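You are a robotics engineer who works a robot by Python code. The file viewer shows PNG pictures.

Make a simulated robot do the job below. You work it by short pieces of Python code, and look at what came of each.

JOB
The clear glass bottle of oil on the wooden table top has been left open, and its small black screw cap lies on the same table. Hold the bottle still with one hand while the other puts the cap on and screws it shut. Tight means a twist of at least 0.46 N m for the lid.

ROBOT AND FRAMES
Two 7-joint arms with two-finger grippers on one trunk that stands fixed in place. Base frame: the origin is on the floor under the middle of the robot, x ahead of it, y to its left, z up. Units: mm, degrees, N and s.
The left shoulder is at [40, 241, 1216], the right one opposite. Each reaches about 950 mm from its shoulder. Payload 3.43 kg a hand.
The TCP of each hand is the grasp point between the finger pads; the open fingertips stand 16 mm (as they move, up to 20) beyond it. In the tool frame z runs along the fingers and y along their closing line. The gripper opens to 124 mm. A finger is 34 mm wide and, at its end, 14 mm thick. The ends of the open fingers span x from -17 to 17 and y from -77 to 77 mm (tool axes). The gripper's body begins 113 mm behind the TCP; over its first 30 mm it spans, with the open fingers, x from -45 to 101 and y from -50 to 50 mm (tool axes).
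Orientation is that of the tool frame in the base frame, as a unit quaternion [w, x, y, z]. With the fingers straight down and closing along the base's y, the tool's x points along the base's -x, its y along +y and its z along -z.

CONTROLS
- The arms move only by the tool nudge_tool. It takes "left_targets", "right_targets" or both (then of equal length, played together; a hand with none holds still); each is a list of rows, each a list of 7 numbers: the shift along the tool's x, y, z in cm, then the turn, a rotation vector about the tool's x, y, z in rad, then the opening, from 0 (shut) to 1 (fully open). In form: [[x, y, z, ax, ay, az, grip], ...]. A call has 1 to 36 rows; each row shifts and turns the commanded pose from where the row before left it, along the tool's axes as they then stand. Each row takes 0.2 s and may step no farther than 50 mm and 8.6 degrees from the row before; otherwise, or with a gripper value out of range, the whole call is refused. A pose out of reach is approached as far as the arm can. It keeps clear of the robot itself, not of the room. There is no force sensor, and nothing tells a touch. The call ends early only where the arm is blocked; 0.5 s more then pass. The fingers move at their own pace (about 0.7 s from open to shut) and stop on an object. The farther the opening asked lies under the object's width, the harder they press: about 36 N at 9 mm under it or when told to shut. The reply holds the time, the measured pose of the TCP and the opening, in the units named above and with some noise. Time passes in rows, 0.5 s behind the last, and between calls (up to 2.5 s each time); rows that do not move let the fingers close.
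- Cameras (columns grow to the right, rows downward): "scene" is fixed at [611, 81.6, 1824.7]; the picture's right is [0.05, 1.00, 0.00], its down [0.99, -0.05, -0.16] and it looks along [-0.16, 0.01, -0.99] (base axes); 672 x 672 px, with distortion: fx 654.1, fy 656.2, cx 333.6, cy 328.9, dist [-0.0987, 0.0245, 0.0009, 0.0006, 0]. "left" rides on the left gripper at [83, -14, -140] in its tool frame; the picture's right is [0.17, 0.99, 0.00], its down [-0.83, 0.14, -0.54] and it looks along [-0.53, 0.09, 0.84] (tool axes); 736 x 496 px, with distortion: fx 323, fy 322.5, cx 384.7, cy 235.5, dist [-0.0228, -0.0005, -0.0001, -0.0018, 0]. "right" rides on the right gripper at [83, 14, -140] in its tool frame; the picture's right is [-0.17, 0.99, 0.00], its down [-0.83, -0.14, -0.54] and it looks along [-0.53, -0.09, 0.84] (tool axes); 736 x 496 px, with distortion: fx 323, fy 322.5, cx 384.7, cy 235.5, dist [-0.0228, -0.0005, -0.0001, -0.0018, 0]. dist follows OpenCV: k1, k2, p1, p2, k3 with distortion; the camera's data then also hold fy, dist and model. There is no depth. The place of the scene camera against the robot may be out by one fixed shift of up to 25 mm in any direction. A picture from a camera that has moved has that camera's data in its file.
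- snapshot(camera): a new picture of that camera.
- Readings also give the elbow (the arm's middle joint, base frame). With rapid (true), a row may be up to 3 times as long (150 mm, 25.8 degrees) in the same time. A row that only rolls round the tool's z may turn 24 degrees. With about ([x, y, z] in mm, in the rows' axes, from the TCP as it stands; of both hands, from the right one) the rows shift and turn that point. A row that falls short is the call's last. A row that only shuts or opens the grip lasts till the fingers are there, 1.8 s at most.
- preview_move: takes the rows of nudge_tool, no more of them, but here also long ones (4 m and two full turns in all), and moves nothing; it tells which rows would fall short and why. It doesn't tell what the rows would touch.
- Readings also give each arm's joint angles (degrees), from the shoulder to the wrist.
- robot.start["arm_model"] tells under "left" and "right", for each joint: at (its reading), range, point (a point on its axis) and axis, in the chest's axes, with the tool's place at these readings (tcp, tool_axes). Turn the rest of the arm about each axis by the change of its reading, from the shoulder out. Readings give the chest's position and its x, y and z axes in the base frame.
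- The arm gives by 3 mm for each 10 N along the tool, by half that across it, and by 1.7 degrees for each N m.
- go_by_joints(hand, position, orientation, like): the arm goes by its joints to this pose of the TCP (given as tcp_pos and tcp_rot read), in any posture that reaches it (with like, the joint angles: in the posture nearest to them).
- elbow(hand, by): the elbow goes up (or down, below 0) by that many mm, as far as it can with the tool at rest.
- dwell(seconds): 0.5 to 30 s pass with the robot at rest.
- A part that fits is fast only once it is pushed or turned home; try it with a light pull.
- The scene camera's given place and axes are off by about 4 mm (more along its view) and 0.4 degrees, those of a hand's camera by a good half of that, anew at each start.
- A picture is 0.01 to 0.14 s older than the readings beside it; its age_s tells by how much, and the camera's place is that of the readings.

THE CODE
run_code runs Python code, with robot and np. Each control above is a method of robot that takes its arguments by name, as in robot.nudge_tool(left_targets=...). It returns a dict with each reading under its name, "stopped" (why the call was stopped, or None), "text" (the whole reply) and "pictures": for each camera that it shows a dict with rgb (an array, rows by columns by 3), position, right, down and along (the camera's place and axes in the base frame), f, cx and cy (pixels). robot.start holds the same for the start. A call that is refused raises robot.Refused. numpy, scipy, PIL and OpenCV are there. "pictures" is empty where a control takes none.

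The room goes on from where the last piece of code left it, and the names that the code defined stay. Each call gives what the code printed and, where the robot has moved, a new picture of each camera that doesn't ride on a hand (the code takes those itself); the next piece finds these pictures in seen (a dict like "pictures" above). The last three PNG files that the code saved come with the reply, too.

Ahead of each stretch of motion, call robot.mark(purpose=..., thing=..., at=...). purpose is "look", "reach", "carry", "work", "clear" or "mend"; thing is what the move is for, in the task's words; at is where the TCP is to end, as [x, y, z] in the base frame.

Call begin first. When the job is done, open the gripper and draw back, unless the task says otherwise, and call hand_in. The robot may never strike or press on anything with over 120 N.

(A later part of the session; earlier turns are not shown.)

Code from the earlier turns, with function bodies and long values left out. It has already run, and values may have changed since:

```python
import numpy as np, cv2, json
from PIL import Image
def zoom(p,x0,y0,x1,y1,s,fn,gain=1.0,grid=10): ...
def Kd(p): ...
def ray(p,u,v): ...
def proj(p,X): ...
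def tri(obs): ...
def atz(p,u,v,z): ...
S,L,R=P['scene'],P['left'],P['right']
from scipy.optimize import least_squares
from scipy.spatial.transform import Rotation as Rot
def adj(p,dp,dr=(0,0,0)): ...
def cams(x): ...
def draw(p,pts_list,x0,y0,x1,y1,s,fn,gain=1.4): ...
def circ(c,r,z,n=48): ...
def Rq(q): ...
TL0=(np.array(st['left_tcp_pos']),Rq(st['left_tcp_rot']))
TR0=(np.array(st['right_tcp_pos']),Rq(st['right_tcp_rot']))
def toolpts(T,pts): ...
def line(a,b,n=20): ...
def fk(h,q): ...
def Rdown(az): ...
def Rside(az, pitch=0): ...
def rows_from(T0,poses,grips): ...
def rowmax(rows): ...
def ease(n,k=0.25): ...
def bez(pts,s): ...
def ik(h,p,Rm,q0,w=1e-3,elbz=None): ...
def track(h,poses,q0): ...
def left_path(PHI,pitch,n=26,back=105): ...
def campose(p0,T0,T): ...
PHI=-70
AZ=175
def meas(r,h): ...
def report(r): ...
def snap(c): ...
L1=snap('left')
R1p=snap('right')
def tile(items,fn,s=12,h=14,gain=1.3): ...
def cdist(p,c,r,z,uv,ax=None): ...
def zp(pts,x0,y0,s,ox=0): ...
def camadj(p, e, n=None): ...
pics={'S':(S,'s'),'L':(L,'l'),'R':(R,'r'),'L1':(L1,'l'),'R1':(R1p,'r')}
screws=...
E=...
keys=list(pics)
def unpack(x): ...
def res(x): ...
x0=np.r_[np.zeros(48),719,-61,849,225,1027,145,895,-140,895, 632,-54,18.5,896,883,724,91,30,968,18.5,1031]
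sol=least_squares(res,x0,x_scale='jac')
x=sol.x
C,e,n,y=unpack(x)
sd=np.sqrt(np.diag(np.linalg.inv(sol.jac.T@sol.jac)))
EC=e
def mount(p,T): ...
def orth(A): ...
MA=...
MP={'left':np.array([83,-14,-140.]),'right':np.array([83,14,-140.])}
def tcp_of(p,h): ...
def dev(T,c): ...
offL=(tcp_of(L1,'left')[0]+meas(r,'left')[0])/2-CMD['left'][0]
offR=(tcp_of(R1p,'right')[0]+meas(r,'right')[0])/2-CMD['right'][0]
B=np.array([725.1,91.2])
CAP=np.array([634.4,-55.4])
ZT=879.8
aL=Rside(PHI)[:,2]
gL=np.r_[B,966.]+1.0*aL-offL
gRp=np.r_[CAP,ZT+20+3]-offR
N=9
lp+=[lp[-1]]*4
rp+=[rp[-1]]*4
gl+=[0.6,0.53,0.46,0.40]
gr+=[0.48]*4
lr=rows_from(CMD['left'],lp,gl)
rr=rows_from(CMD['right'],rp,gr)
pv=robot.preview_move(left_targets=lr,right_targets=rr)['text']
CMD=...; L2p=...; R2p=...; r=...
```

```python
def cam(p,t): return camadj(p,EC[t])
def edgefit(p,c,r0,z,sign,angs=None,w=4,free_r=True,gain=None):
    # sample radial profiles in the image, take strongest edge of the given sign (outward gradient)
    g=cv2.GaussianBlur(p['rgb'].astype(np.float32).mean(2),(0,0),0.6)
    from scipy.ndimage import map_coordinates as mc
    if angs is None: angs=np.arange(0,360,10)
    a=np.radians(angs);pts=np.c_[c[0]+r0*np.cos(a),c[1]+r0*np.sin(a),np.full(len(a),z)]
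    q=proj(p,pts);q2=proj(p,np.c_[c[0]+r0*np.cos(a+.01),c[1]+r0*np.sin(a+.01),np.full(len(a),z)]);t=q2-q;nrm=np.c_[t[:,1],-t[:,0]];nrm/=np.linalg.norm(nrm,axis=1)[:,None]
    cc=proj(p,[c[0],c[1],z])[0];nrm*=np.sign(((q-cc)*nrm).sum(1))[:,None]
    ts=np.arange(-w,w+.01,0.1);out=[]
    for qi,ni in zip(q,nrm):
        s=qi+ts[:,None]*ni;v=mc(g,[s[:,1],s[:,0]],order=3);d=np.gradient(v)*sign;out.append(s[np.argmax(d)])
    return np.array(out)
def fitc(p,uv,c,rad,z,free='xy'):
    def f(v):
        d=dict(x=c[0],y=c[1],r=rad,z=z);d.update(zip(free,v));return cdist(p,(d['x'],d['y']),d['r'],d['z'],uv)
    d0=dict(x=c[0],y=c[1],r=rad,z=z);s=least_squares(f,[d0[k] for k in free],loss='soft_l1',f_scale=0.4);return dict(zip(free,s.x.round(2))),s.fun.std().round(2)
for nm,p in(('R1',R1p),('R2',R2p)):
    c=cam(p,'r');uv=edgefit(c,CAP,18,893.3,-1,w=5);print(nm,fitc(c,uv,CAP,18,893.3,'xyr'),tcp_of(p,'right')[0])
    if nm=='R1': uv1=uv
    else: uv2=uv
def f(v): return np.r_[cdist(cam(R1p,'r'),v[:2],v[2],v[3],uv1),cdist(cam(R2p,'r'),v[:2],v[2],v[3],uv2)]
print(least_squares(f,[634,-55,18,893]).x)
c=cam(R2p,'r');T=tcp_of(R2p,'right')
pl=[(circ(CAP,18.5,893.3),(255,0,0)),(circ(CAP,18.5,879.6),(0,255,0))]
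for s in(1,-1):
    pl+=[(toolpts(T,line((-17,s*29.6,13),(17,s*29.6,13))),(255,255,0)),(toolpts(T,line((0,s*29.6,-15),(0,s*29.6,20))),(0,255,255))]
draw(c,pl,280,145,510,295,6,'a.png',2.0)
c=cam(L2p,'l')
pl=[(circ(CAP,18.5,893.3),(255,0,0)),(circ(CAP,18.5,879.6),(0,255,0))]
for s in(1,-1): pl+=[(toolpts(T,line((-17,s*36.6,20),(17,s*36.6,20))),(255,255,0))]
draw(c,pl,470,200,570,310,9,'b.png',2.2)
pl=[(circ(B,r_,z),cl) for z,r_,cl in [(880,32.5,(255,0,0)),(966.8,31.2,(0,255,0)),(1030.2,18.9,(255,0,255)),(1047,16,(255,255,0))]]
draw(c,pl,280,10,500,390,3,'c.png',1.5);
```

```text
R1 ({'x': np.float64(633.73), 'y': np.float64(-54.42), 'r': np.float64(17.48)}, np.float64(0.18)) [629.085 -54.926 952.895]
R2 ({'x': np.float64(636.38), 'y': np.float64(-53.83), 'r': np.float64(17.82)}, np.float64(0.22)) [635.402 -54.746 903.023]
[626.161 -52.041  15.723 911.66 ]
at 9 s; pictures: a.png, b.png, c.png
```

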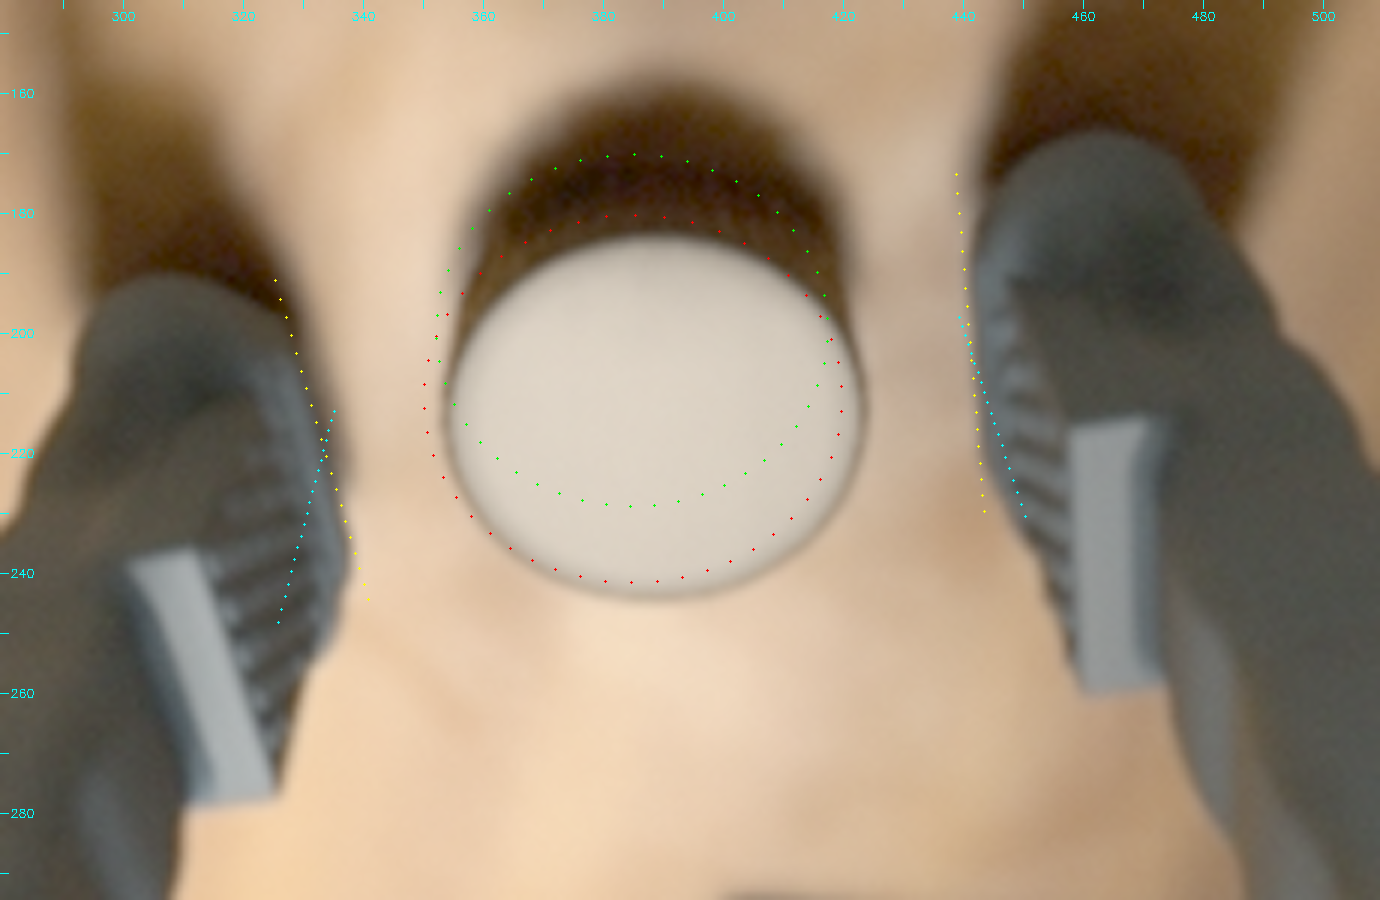

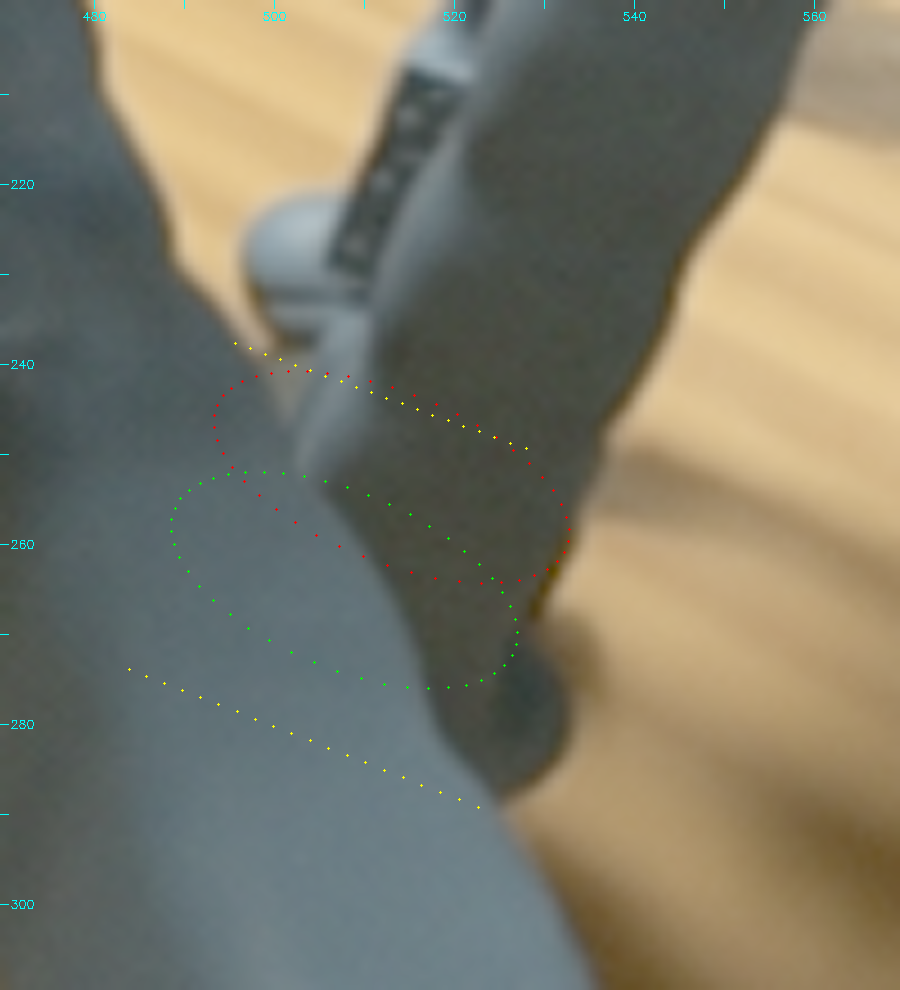

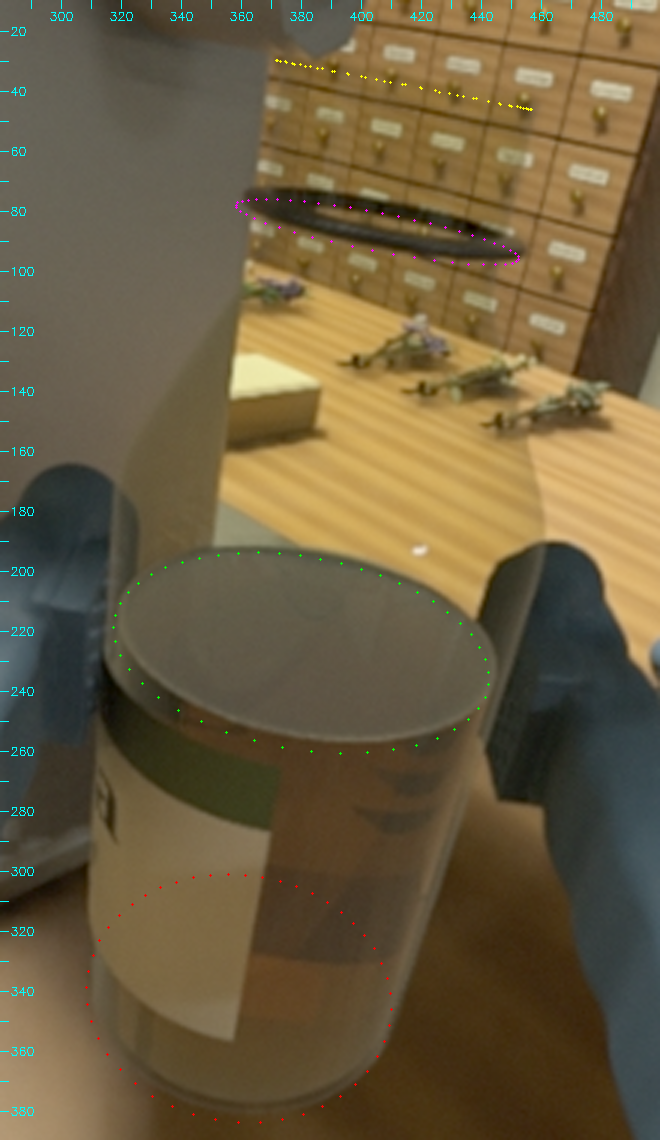

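```python
p0=CMD['right'][0];d=np.array([0.9,0.7,-3.0])
rp=[(p0+d*s,Rdown(AZ)) for s in(0.5,1,1,1,1)];gr=[0.43,0.38,0.32,0.26,0.18]
robot.mark(purpose='reach',thing='cap',at=[float(v) for v in p0+d+offR])
r=robot.nudge_tool(right_targets=rows_from(CMD['right'],rp,gr));CMD['right']=rp[-1];report(r)
R3p=snap('right');L3p=snap('left');print(dev(tcp_of(R3p,'right'),CMD['right']),dev(tcp_of(L3p,'left'),CMD['left']))
zoom(R3p,280,145,510,295,6,'a.png',2.0);zoom(L3p,470,200,570,310,9,'b.png',2.2);
```

```text
t 10.3 stopped None
left [725.1  90.3 964.2] dpos [ 0.9  0.5 -0.8] drot(base,deg) [ 0.06 -0.34  0.04] open 62.5 [52.7, 27.5, -53.4, 52.2, -47.0, 63.0, -116.8] [316.8, 389.7, 1028.0]
right [634.5 -55.5 901. ] dpos [-1.3  0.9  0.1] drot(base,deg) [ 0.1  -0.35 -0.04] open 37.0 [86.2, 13.1, -95.6, 64.2, -120.9, 98.9, -154.1] [402.8, -291.3, 1191.3]
(array([-1.2,  0.6, -0.1]), array([ 0.14, -0.26,  0.04])) (array([-0.3,  0.3, -0. ]), array([ 0.02, -0.35,  0.24]))
at 10 s; pictures: scene, a.png, b.png
```

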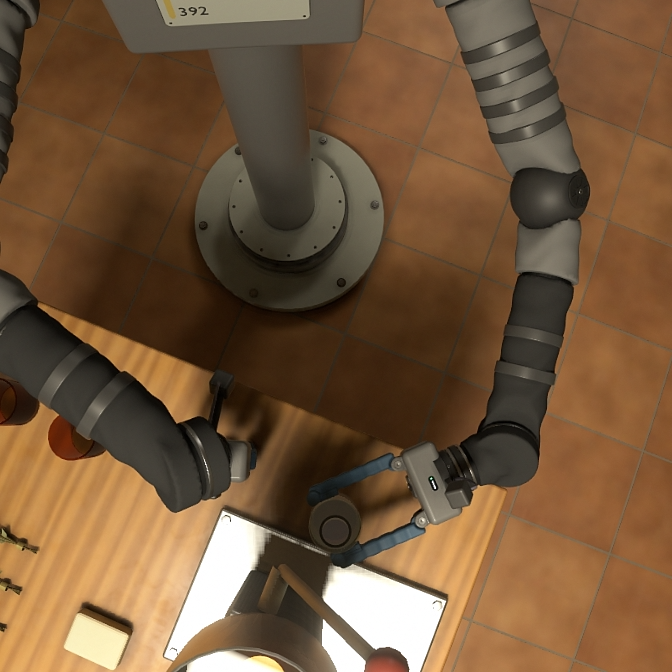

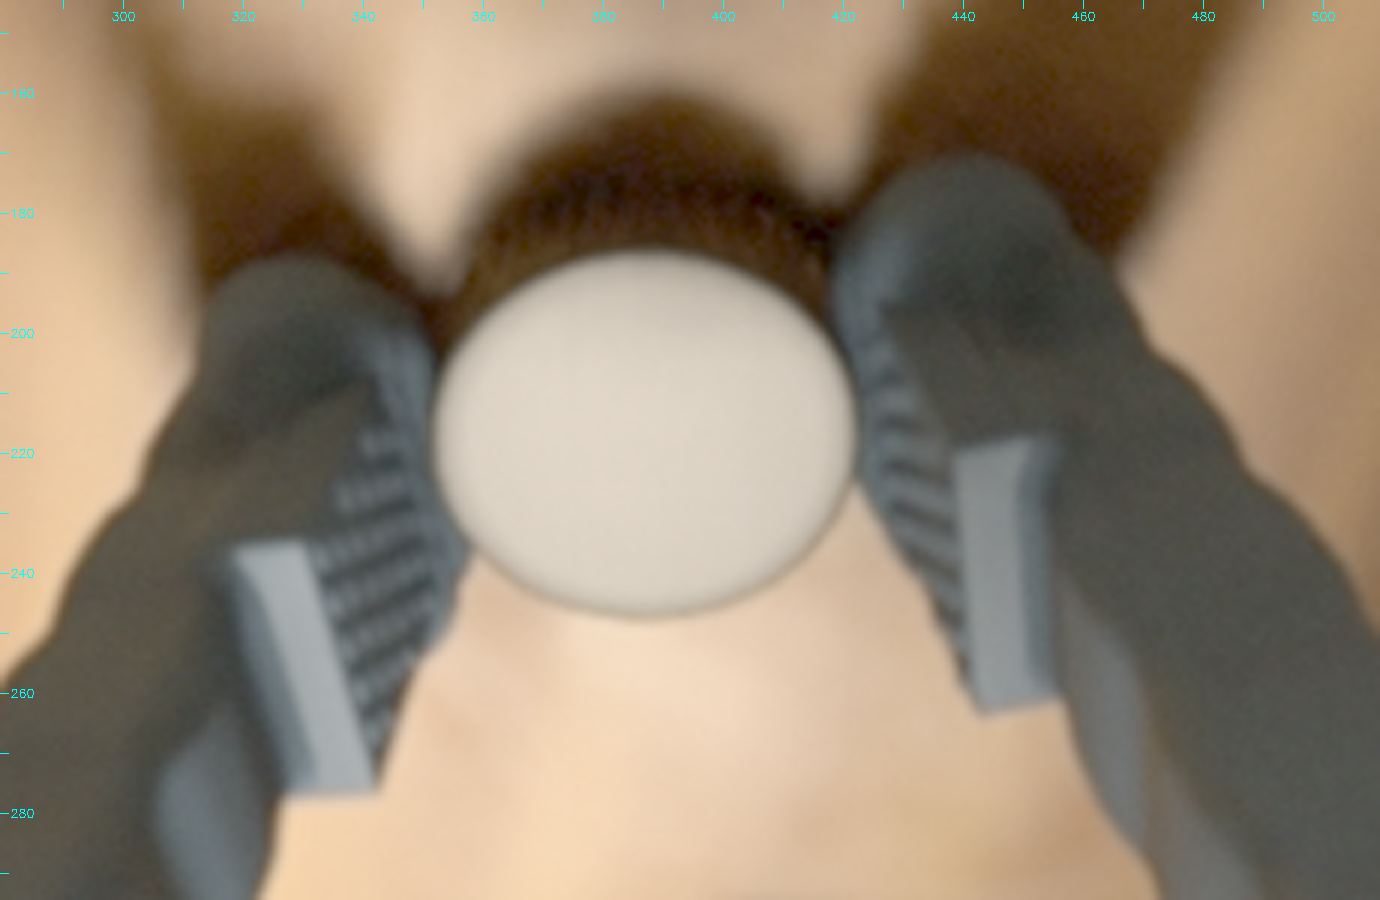

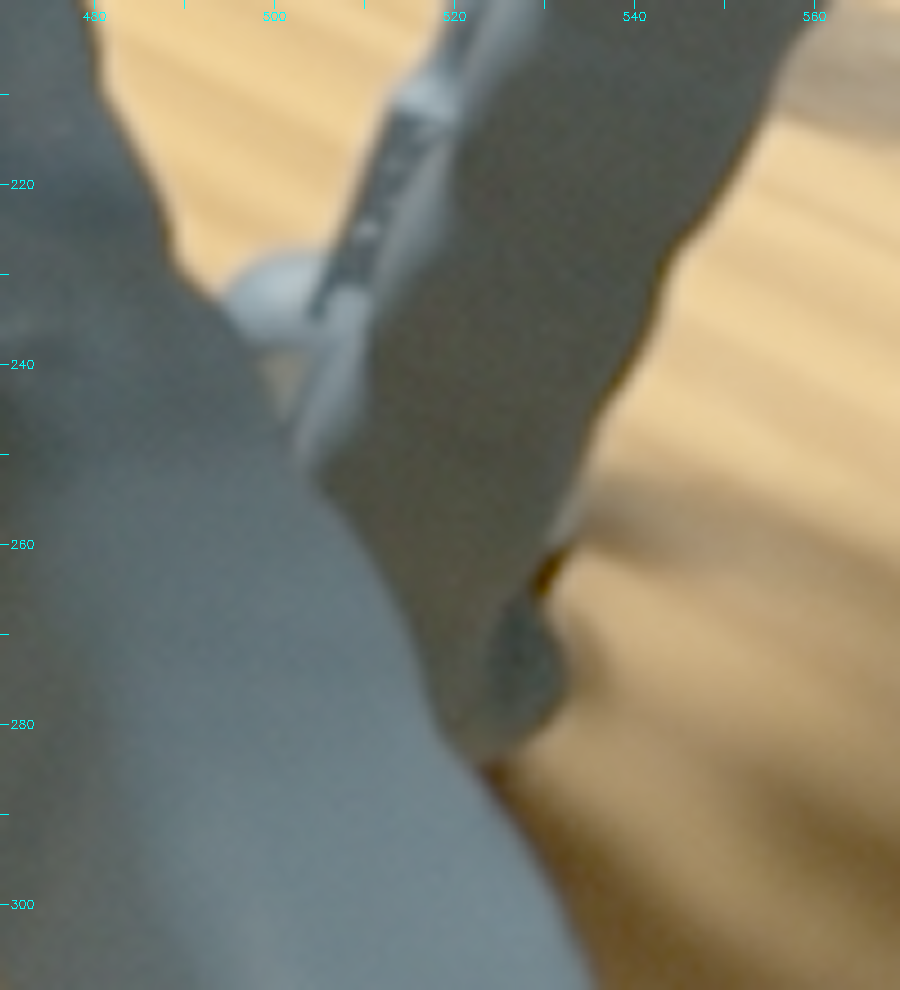

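```python
def avg(c,n=6):
    ps=[snap(c) for _ in range(n)];p=dict(ps[-1]);p['rgb']=np.mean([q['rgb'].astype(np.float32) for q in ps],0);return p
La=avg('left')
def tint(p,x0,y0,x1,y1,s):
    im=cv2.GaussianBlur(p['rgb'].astype(np.float32),(0,0),0.7)+8
    t=(im[...,1]/im[...,0])
    t2=im[...,2]/im[...,1]
    o=t[y0:y1,x0:x1];lo,hi=np.percentile(o,[2,90]);o=((t-lo)/(hi-lo)).clip(0,1)*255
    q=dict(p);q['rgb']=np.dstack([o]*3);return q
c=cam(La,'l')
uv=[(361.5,74.5),(454,94.5)]
pl=[(circ(B,16,z),cl) for z,cl in[(1044,(255,0,0)),(1048,(0,255,0))]]
a=zoom(La,340,0,480,120,7,None,1.5);b=draw(tint(c,340,0,480,120,7),pl,340,0,480,120,7,None,1.0)
Image.fromarray(a).save('a.png');Image.fromarray(b).save('b.png')
```

```text
at 10 s; pictures: a.png, b.png
```

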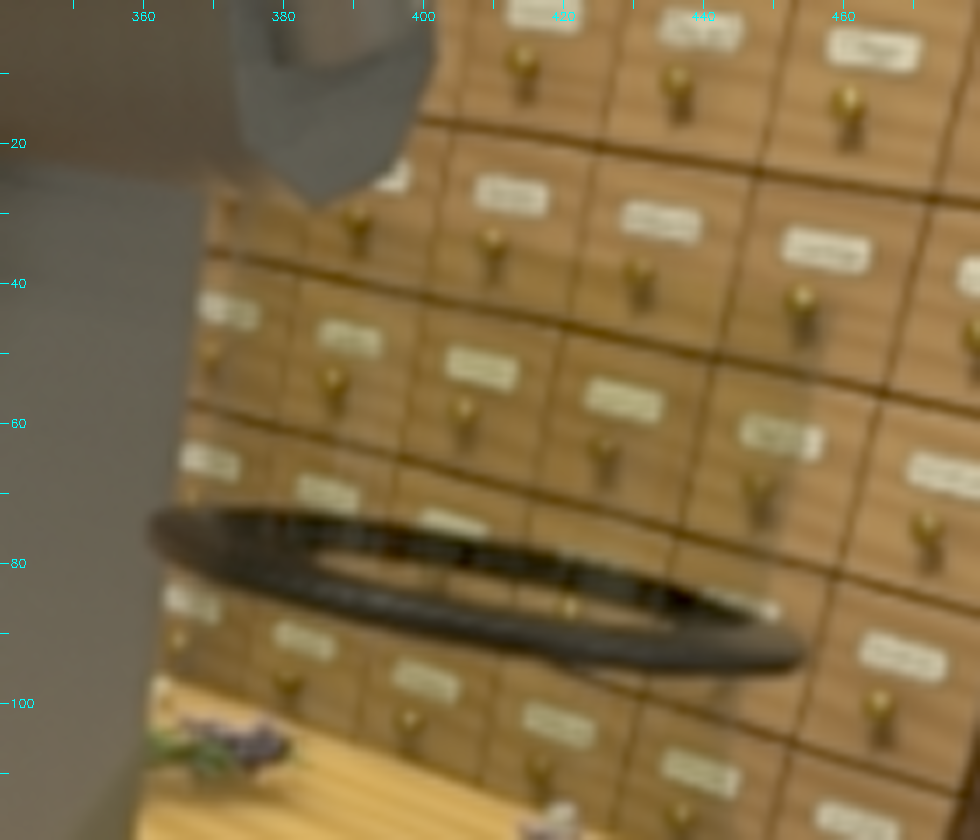

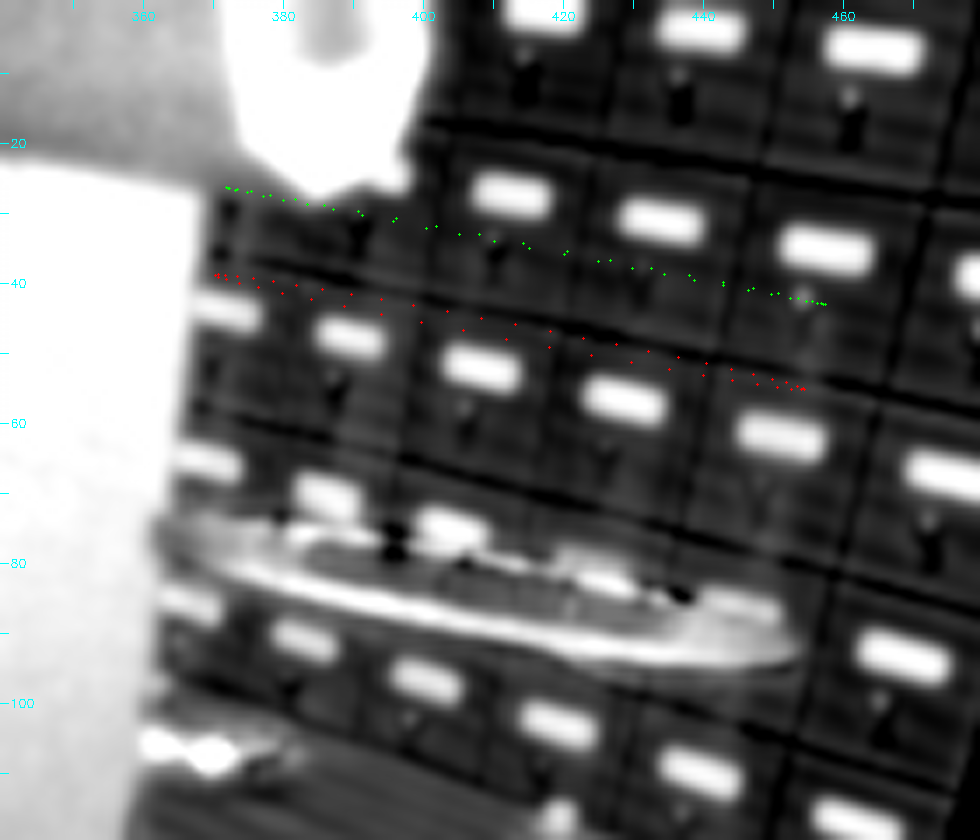

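```python
W=np.array([625.,-10.]);dW=np.r_[W-B,0]
pL0=CMD['left'][0].copy();PL_HOME=pL0.copy();pR0=CMD['right'][0].copy()
N=17
def sm(t): t=np.clip(t,0,1);return t*t*(3-2*t)
lp=[];rp=[]
hov=np.r_[W+[0.5,0.0],1076.]-np.array([-0.7,1.2,-0.4])
for i in range(1,N+1):
    s=sm((i-2)/11);up=10*sm(i/3)-11*sm((i-11)/4)
    lp.append((pL0+dW*s+[0,0,up],Rside(PHI)))
    z=pR0[2]+(1098-pR0[2])*sm(i/10)+(hov[2]-1098)*sm((i-13)/4)
    xy=pR0[:2]+(hov[:2]-pR0[:2])*sm((i-8)/6)
    rp.append((np.r_[xy,z],Rdown(AZ)))
for a,b in zip(lp,rp): print(a[0].round(0),b[0].round(0),round(np.linalg.norm(a[0][:2]-b[0][:2])))
lr=rows_from(CMD['left'],lp,[0.40]*N);rr=rows_from(CMD['right'],rp,[0.18]*N);print(rowmax(lr),rowmax(rr))
pv=robot.preview_move(left_targets=lr,right_targets=rr)['text'];print(pv)
if 'every row is in reach' in pv:
    robot.mark(purpose='carry',thing='cap to the neck of the bottle (left hand draws the bottle clear of the machine)',at=[float(v) for v in hov])
    r=robot.nudge_tool(left_targets=lr,right_targets=rr)
    CMD={'left':lp[-1],'right':rp[-1]};report(r)
    L4=avg('left');R4=avg('right')
    print(dev(tcp_of(L4,'left'),CMD['left']),dev(tcp_of(R4,'right'),CMD['right']))
    Image.fromarray(L4['rgb'].astype(np.uint8)).save('a.png');Image.fromarray(R4['rgb'].astype(np.uint8)).save('b.png')
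```

```text
[724.  90. 968.] [636. -56. 906.] 171
[724.  90. 972.] [636. -56. 921.] 171
[722.  87. 975.] [636. -56. 943.] 168
[715.  81. 975.] [636. -56. 970.] 159
[706.  71. 975.] [636. -56. 999.] 146
[694.  59. 975.] [ 636.  -56. 1029.] 130
[681.  46. 975.] [ 636.  -56. 1055.] 112
[667.  32. 975.] [ 636.  -56. 1078.] 94
[654.  19. 975.] [ 635.  -53. 1092.] 75
[642.   7. 975.] [ 633.  -45. 1098.] 53
[633.  -3. 975.] [ 631.  -34. 1098.] 31
[626.  -9. 973.] [ 629.  -23. 1098.] 14
[624. -11. 969.] [ 627.  -15. 1098.] 4
[624. -11. 966.] [ 626.  -11. 1095.] 2
[624. -11. 964.] [ 626.  -11. 1087.] 2
[624. -11. 964.] [ 626.  -11. 1080.] 2
[624. -11. 964.] [ 626.  -11. 1076.] 2
(np.float64(19.4), np.float64(0.0)) (np.float64(29.2), np.float64(0.0))
every row is in reach
t 14.3 stopped None
left [622.9 -10.9 965.3] dpos [-1.2  0.5  1.3] drot(base,deg) [ 0.06 -0.34 -0.19] open 62.5 [42.4, 32.4, -56.2, 84.4, -46.0, 34.6, -100.9] [270.1, 415.0, 985.8]
right [ 624.7  -11.6 1077. ] dpos [-1.5 -0.4  0.6] drot(base,deg) [ 0.1  -0.35 -0.04] open 37.0 [102.4, 7.3, -94.1, 60.0, -116.2, 114.8, -160.4] [398.7, -259.3, 1290.3]
(array([-1.2,  1.1,  0.3]), array([ 0.08, -0.3 , -0.09])) (array([-0.6,  0. ,  0.5]), array([ 0.13, -0.33,  0.05]))
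at 14 s; pictures: scene, a.png, b.png
```

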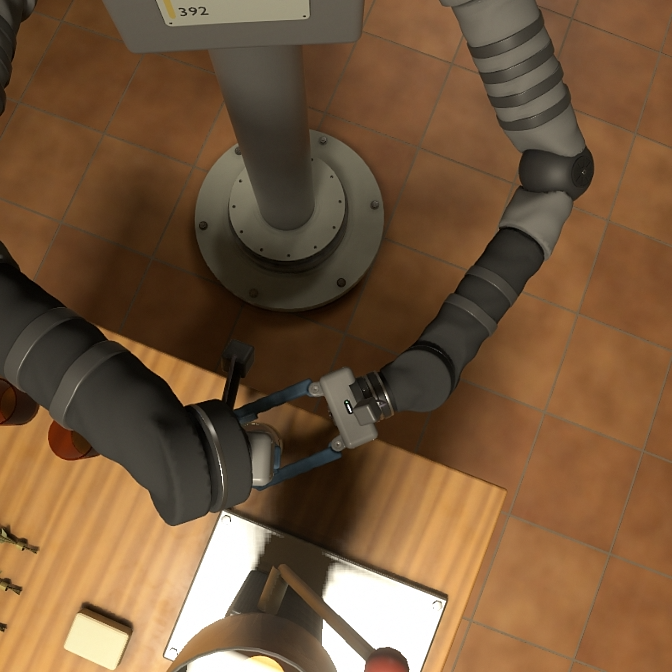

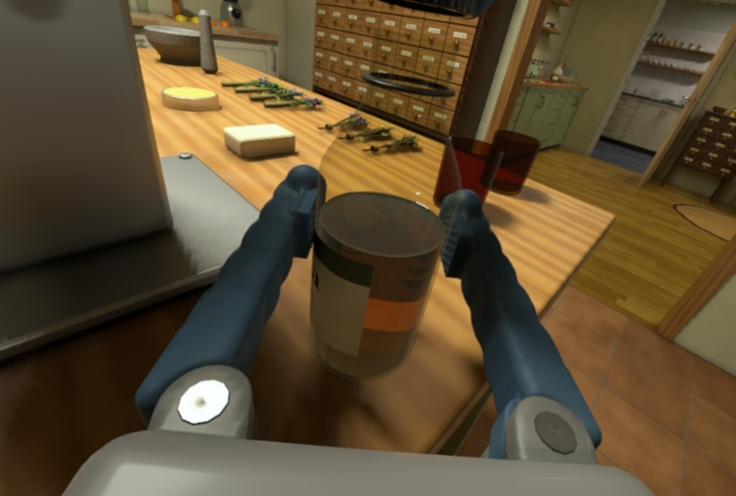

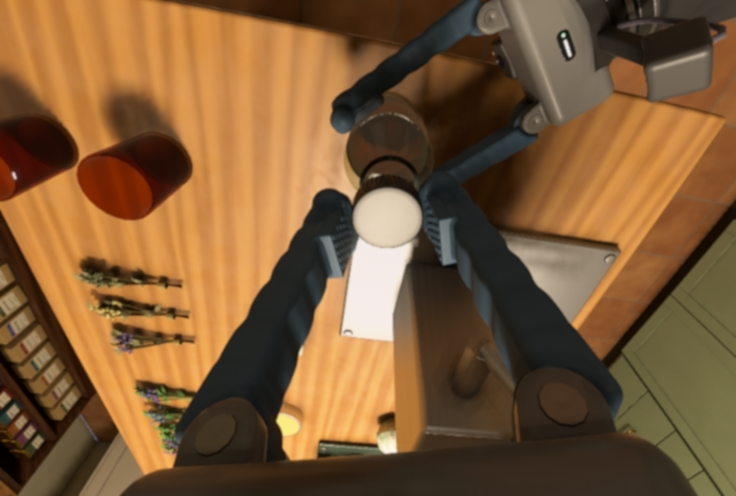

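```python
zoom(L4,340,0,510,120,7,'a.png',1.8)
zoom(R4,330,130,450,260,9,'b.png',2.0)
a=zoom(R3p,335,150,440,260,7,None,2.2);b=zoom(R4,335,150,440,260,7,None,2.2);Image.fromarray(np.hstack([a,b])).save('c.png')
```

```text
at 14 s; pictures: a.png, b.png, c.png
```

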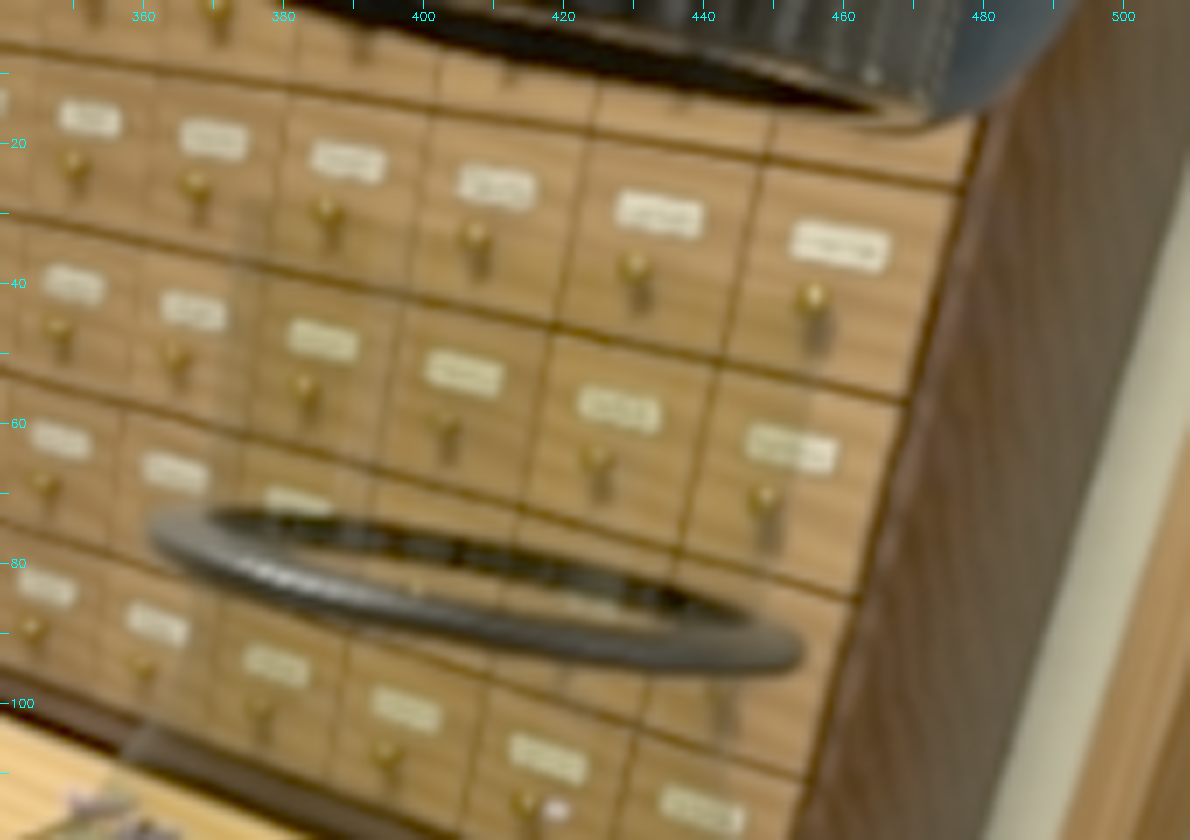

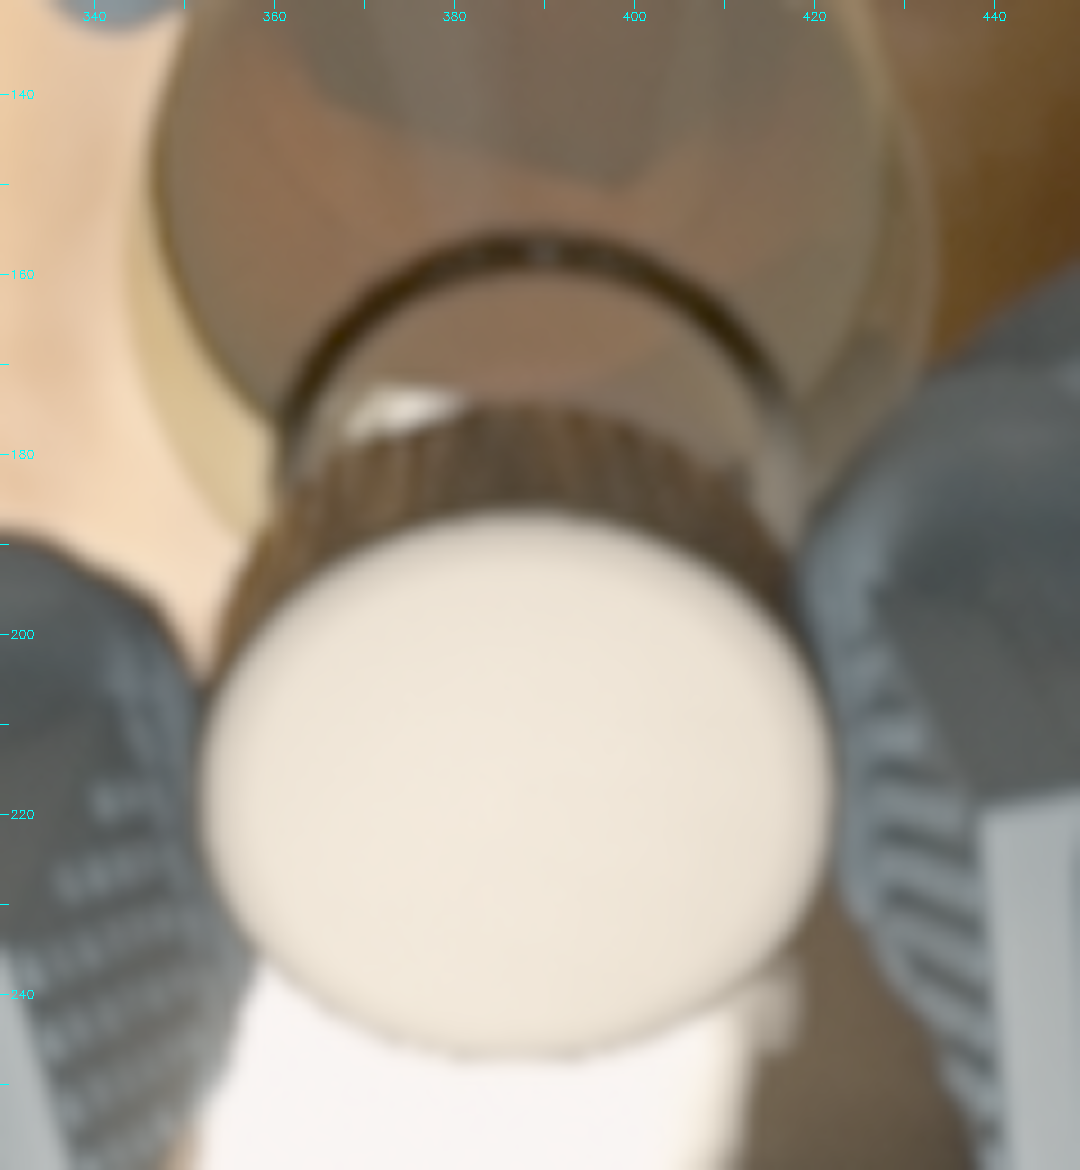

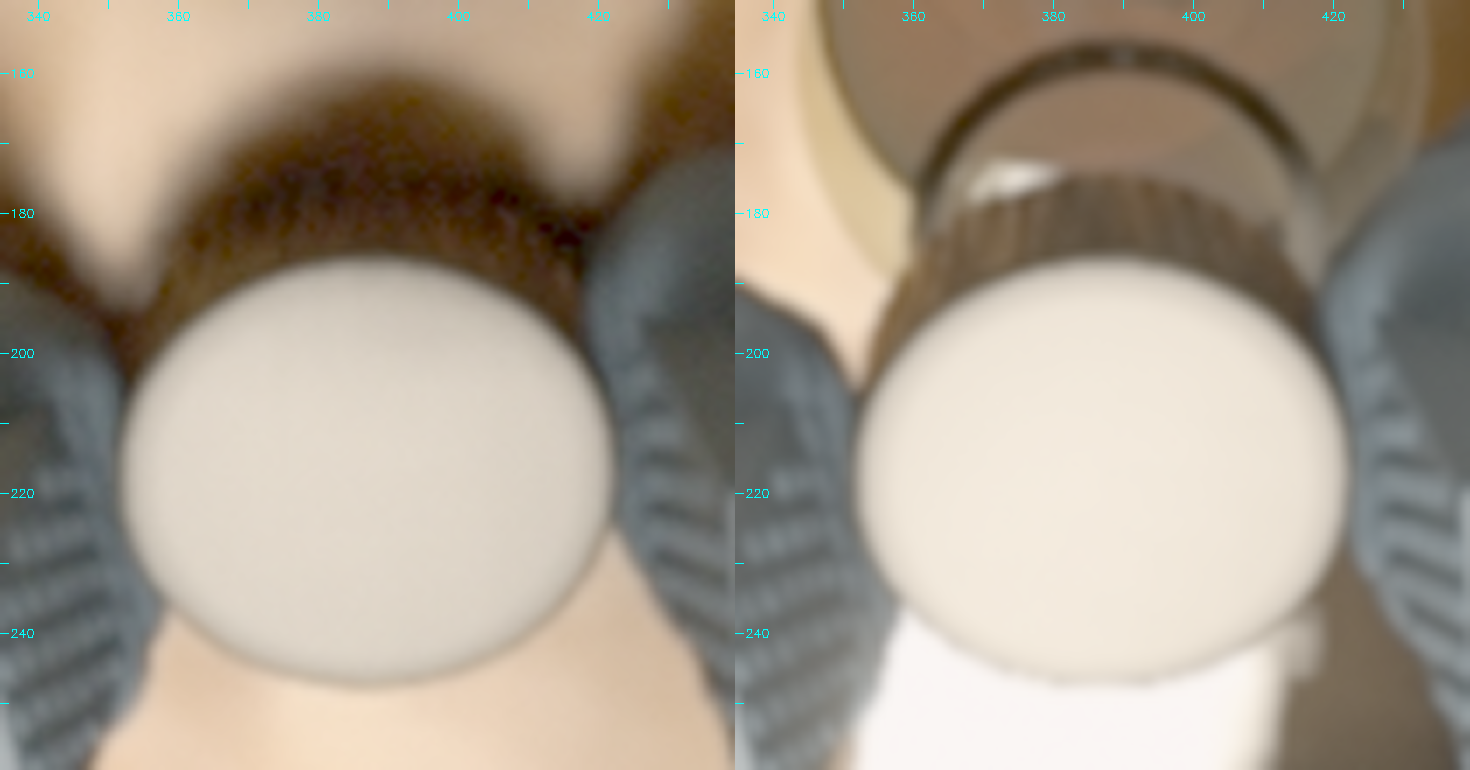

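```python
from scipy.ndimage import map_coordinates as mc
def sdist(p,c,rad,z,uv): # signed, + outside
    s=np.sign(cdist(p,c,rad,z,proj(p,[c[0],c[1],z]))[0]);return -s*cdist(p,c,rad,z,uv)
oL={'ringout':zp([(148,532),(804,650),(200,508),(300,508),(450,523),(600,552),(740,597),(250,592),(400,628),(550,658),(700,676)],340,0,7),
    'capbot':zp([(315,0),(450,44),(600,77),(750,106),(860,126),(936,120),(600,20),(750,58),(880,94)],340,0,7)}
oR={'ringmid':zp([(292,445),(322,362),(400,288),(470,260),(540,251),(610,260),(680,292),(765,380),(786,465)],330,130,9),
    'capbot':zp([(540,400),(420,420),(305,478),(232,585),(650,424),(735,475)],330,130,9),
    'captop':zp([(199,800),(838,785),(520,1061),(520,507),(290,600),(740,585),(300,985),(750,985)],330,130,9)}
cl=cam(L4,'l');cr=cam(R4,'r')
def f(v):
    rx,ry,rz,rR,rt,cx,cy,zb,h,cR=v[:10];c2=adj(cr,v[10:13],v[13:16]);c1=adj(cl,np.zeros(3),v[16:19])
    k=323/np.dot(np.array([rx,ry,rz])-cl['position'],cl['along'])
    return np.r_[(sdist(c1,(rx,ry),rR,rz,oL['ringout'])-rt*k)/0.5,sdist(c1,(cx,cy),cR,zb,oL['capbot'])/0.7,
      sdist(c2,(rx,ry),rR,rz,oR['ringmid'])/0.5,sdist(c2,(cx,cy),cR,zb,oR['capbot'])/0.6,sdist(c2,(cx,cy),cR-0.2,zb+h-0.4,oR['captop'])/0.6,
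      v[10:13]/1.5,v[13:19]/0.003,(h-13.7)/0.7,(cR-18.5)/0.4]
s=least_squares(f,np.r_[624,-10,1031,17.3,1.3,625,-11,1056,13.7,18.5,np.zeros(9)],x_scale='jac');v=s.x
Cov=np.linalg.inv(s.jac.T@s.jac)
print(v,s.cost);print(s.fun.round(1))
for i,j in((0,5),(1,6),(2,7)): print(round(v[i]-v[j],2),round(np.sqrt(Cov[i,i]+Cov[j,j]-2*Cov[i,j]),2))
c2=adj(cr,v[10:13],v[13:16]);c1=adj(cl,np.zeros(3),v[16:19])
pl=[(circ(v[:2],v[3],v[2]),(255,0,255)),(circ(v[5:7],v[9],v[7]),(0,255,0)),(circ(v[5:7],v[9],v[7]+v[8]),(255,0,0)),(circ(v[:2],16,v[2]+16.5),(0,255,255))]
draw(c1,pl,340,0,510,120,7,'a.png',1.8);draw(c2,pl,330,130,450,260,8,'b.png',2.0)
print('cap in tool',tcp_of(R4,'right')[1].T@(np.r_[v[5:7],v[7]]-v[10:13]-tcp_of(R4,'right')[0]))
V4=v
```

```text
[ 623.481   -9.314 1030.41    17.68     0.932  624.085  -11.188 1055.749   15.111   18.666   -1.586   -0.32    -1.467    0.       0.      -0.
    0.003   -0.002    0.001] 23.37576164289429
[ 1.1 -0.3 -1.6 -0.8  0.7  1.2  0.2  0.1 -0.8 -0.2  0.2 -4.  -1.7 -1.2 -0.5  0.7  0.7  1.2  0.1  0.  -1.1  0.2  0.5  0.3  0.3  0.4 -0.1 -0.  -1.3
  0.1 -0.9  0.2  0.1  0.4  0.8  0.5 -0.5 -0.1 -0.1 -0.8 -0.7 -0.1  1.2 -1.1 -0.2 -1.   0.   0.1 -0.1  1.1 -0.7  0.3  2.   0.4]
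-0.6 0.35
1.87 0.25
-25.34 0.28
cap in tool [ 0.066  0.275 19.715]
at 14 s; pictures: a.png, b.png
```

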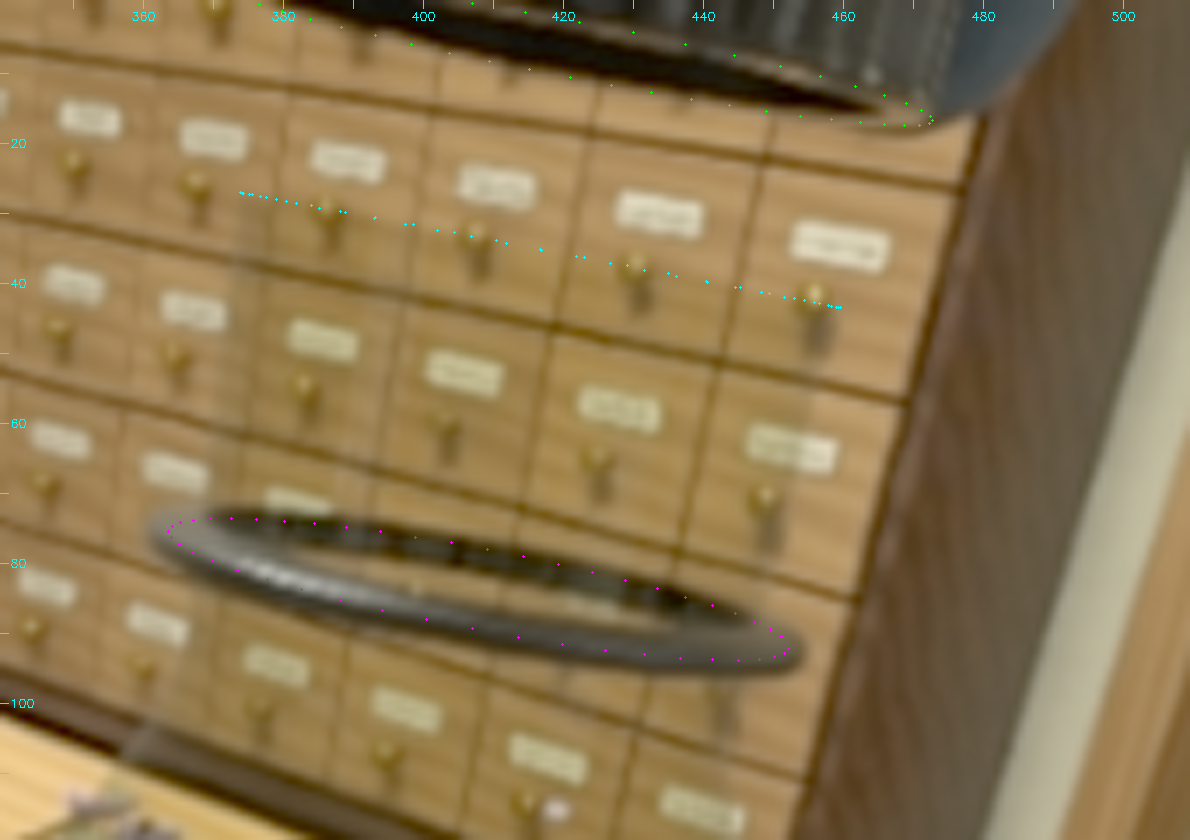

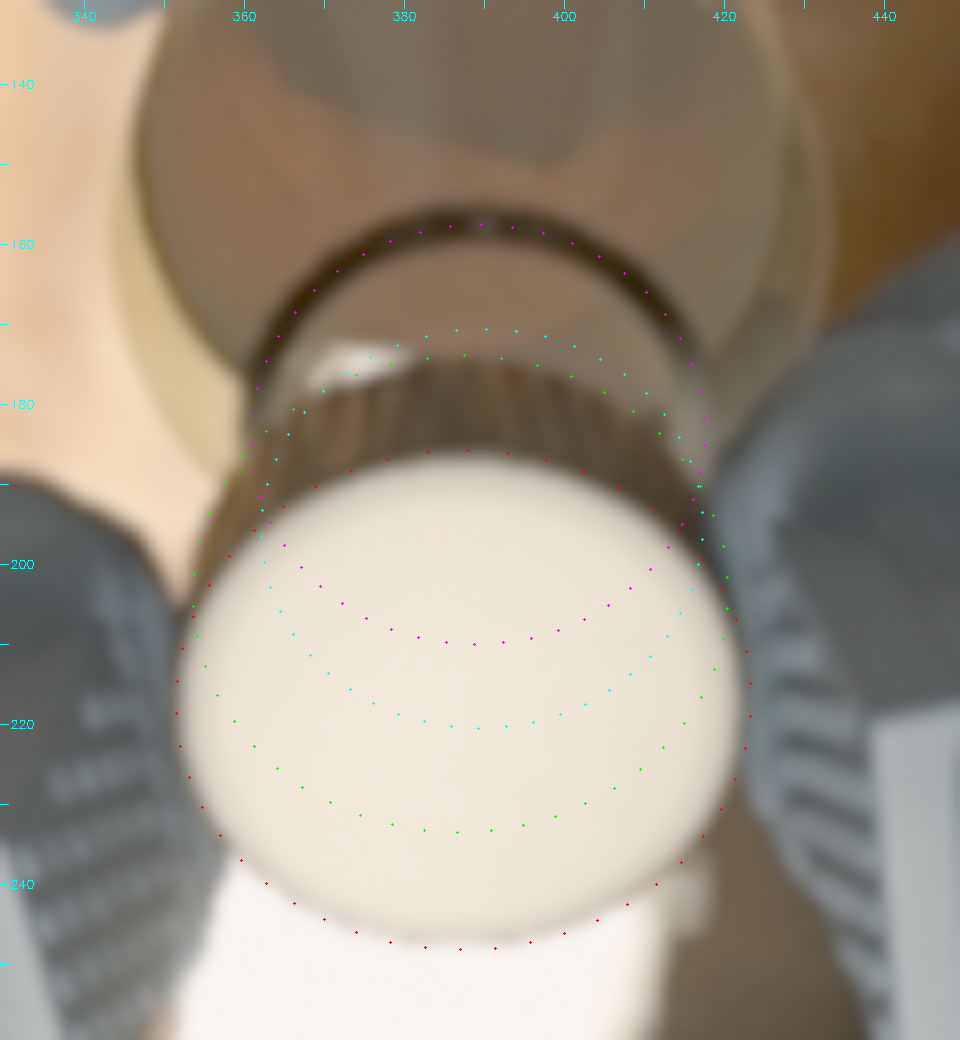

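```python
p0=CMD['right'][0];d=np.array([-0.6,1.9,-7.5])
rp=[(p0+d*np.array([a,a,b]),Rdown(AZ)) for a,b in((0.6,0.35),(1,0.75),(1,1))]
robot.mark(purpose='carry',thing='cap onto the neck of the bottle',at=[float(v) for v in p0+d])
r=robot.nudge_tool(right_targets=rows_from(CMD['right'],rp,[0.18]*3));CMD['right']=rp[-1];report(r)
L5=avg('left');R5=avg('right');print(dev(tcp_of(L5,'left'),CMD['left']),dev(tcp_of(R5,'right'),CMD['right']))
zoom(L5,340,0,510,120,7,'a.png',1.8)
zoom(R5,330,130,450,260,9,'b.png',2.0);
```

```text
t 15.3 stopped None
left [622.8 -10.9 965.3] dpos [-1.3  0.5  1.3] drot(base,deg) [ 0.06 -0.34 -0.19] open 62.5 [42.4, 32.4, -56.2, 84.4, -46.0, 34.6, -100.9] [270.1, 415.0, 985.8]
right [ 624.9   -8.9 1069.9] dpos [-0.7  0.4  1. ] drot(base,deg) [ 0.1  -0.35 -0.04] open 37.0 [101.7, 7.3, -94.1, 60.4, -116.3, 114.1, -159.6] [397.2, -257.8, 1287.0]
(array([-1.3,  1.2,  0.3]), array([ 0.07, -0.3 , -0.08])) (array([-0.5,  0.4, -0.1]), array([ 0.17, -0.17,  0.11]))
at 15 s; pictures: scene, a.png, b.png
```

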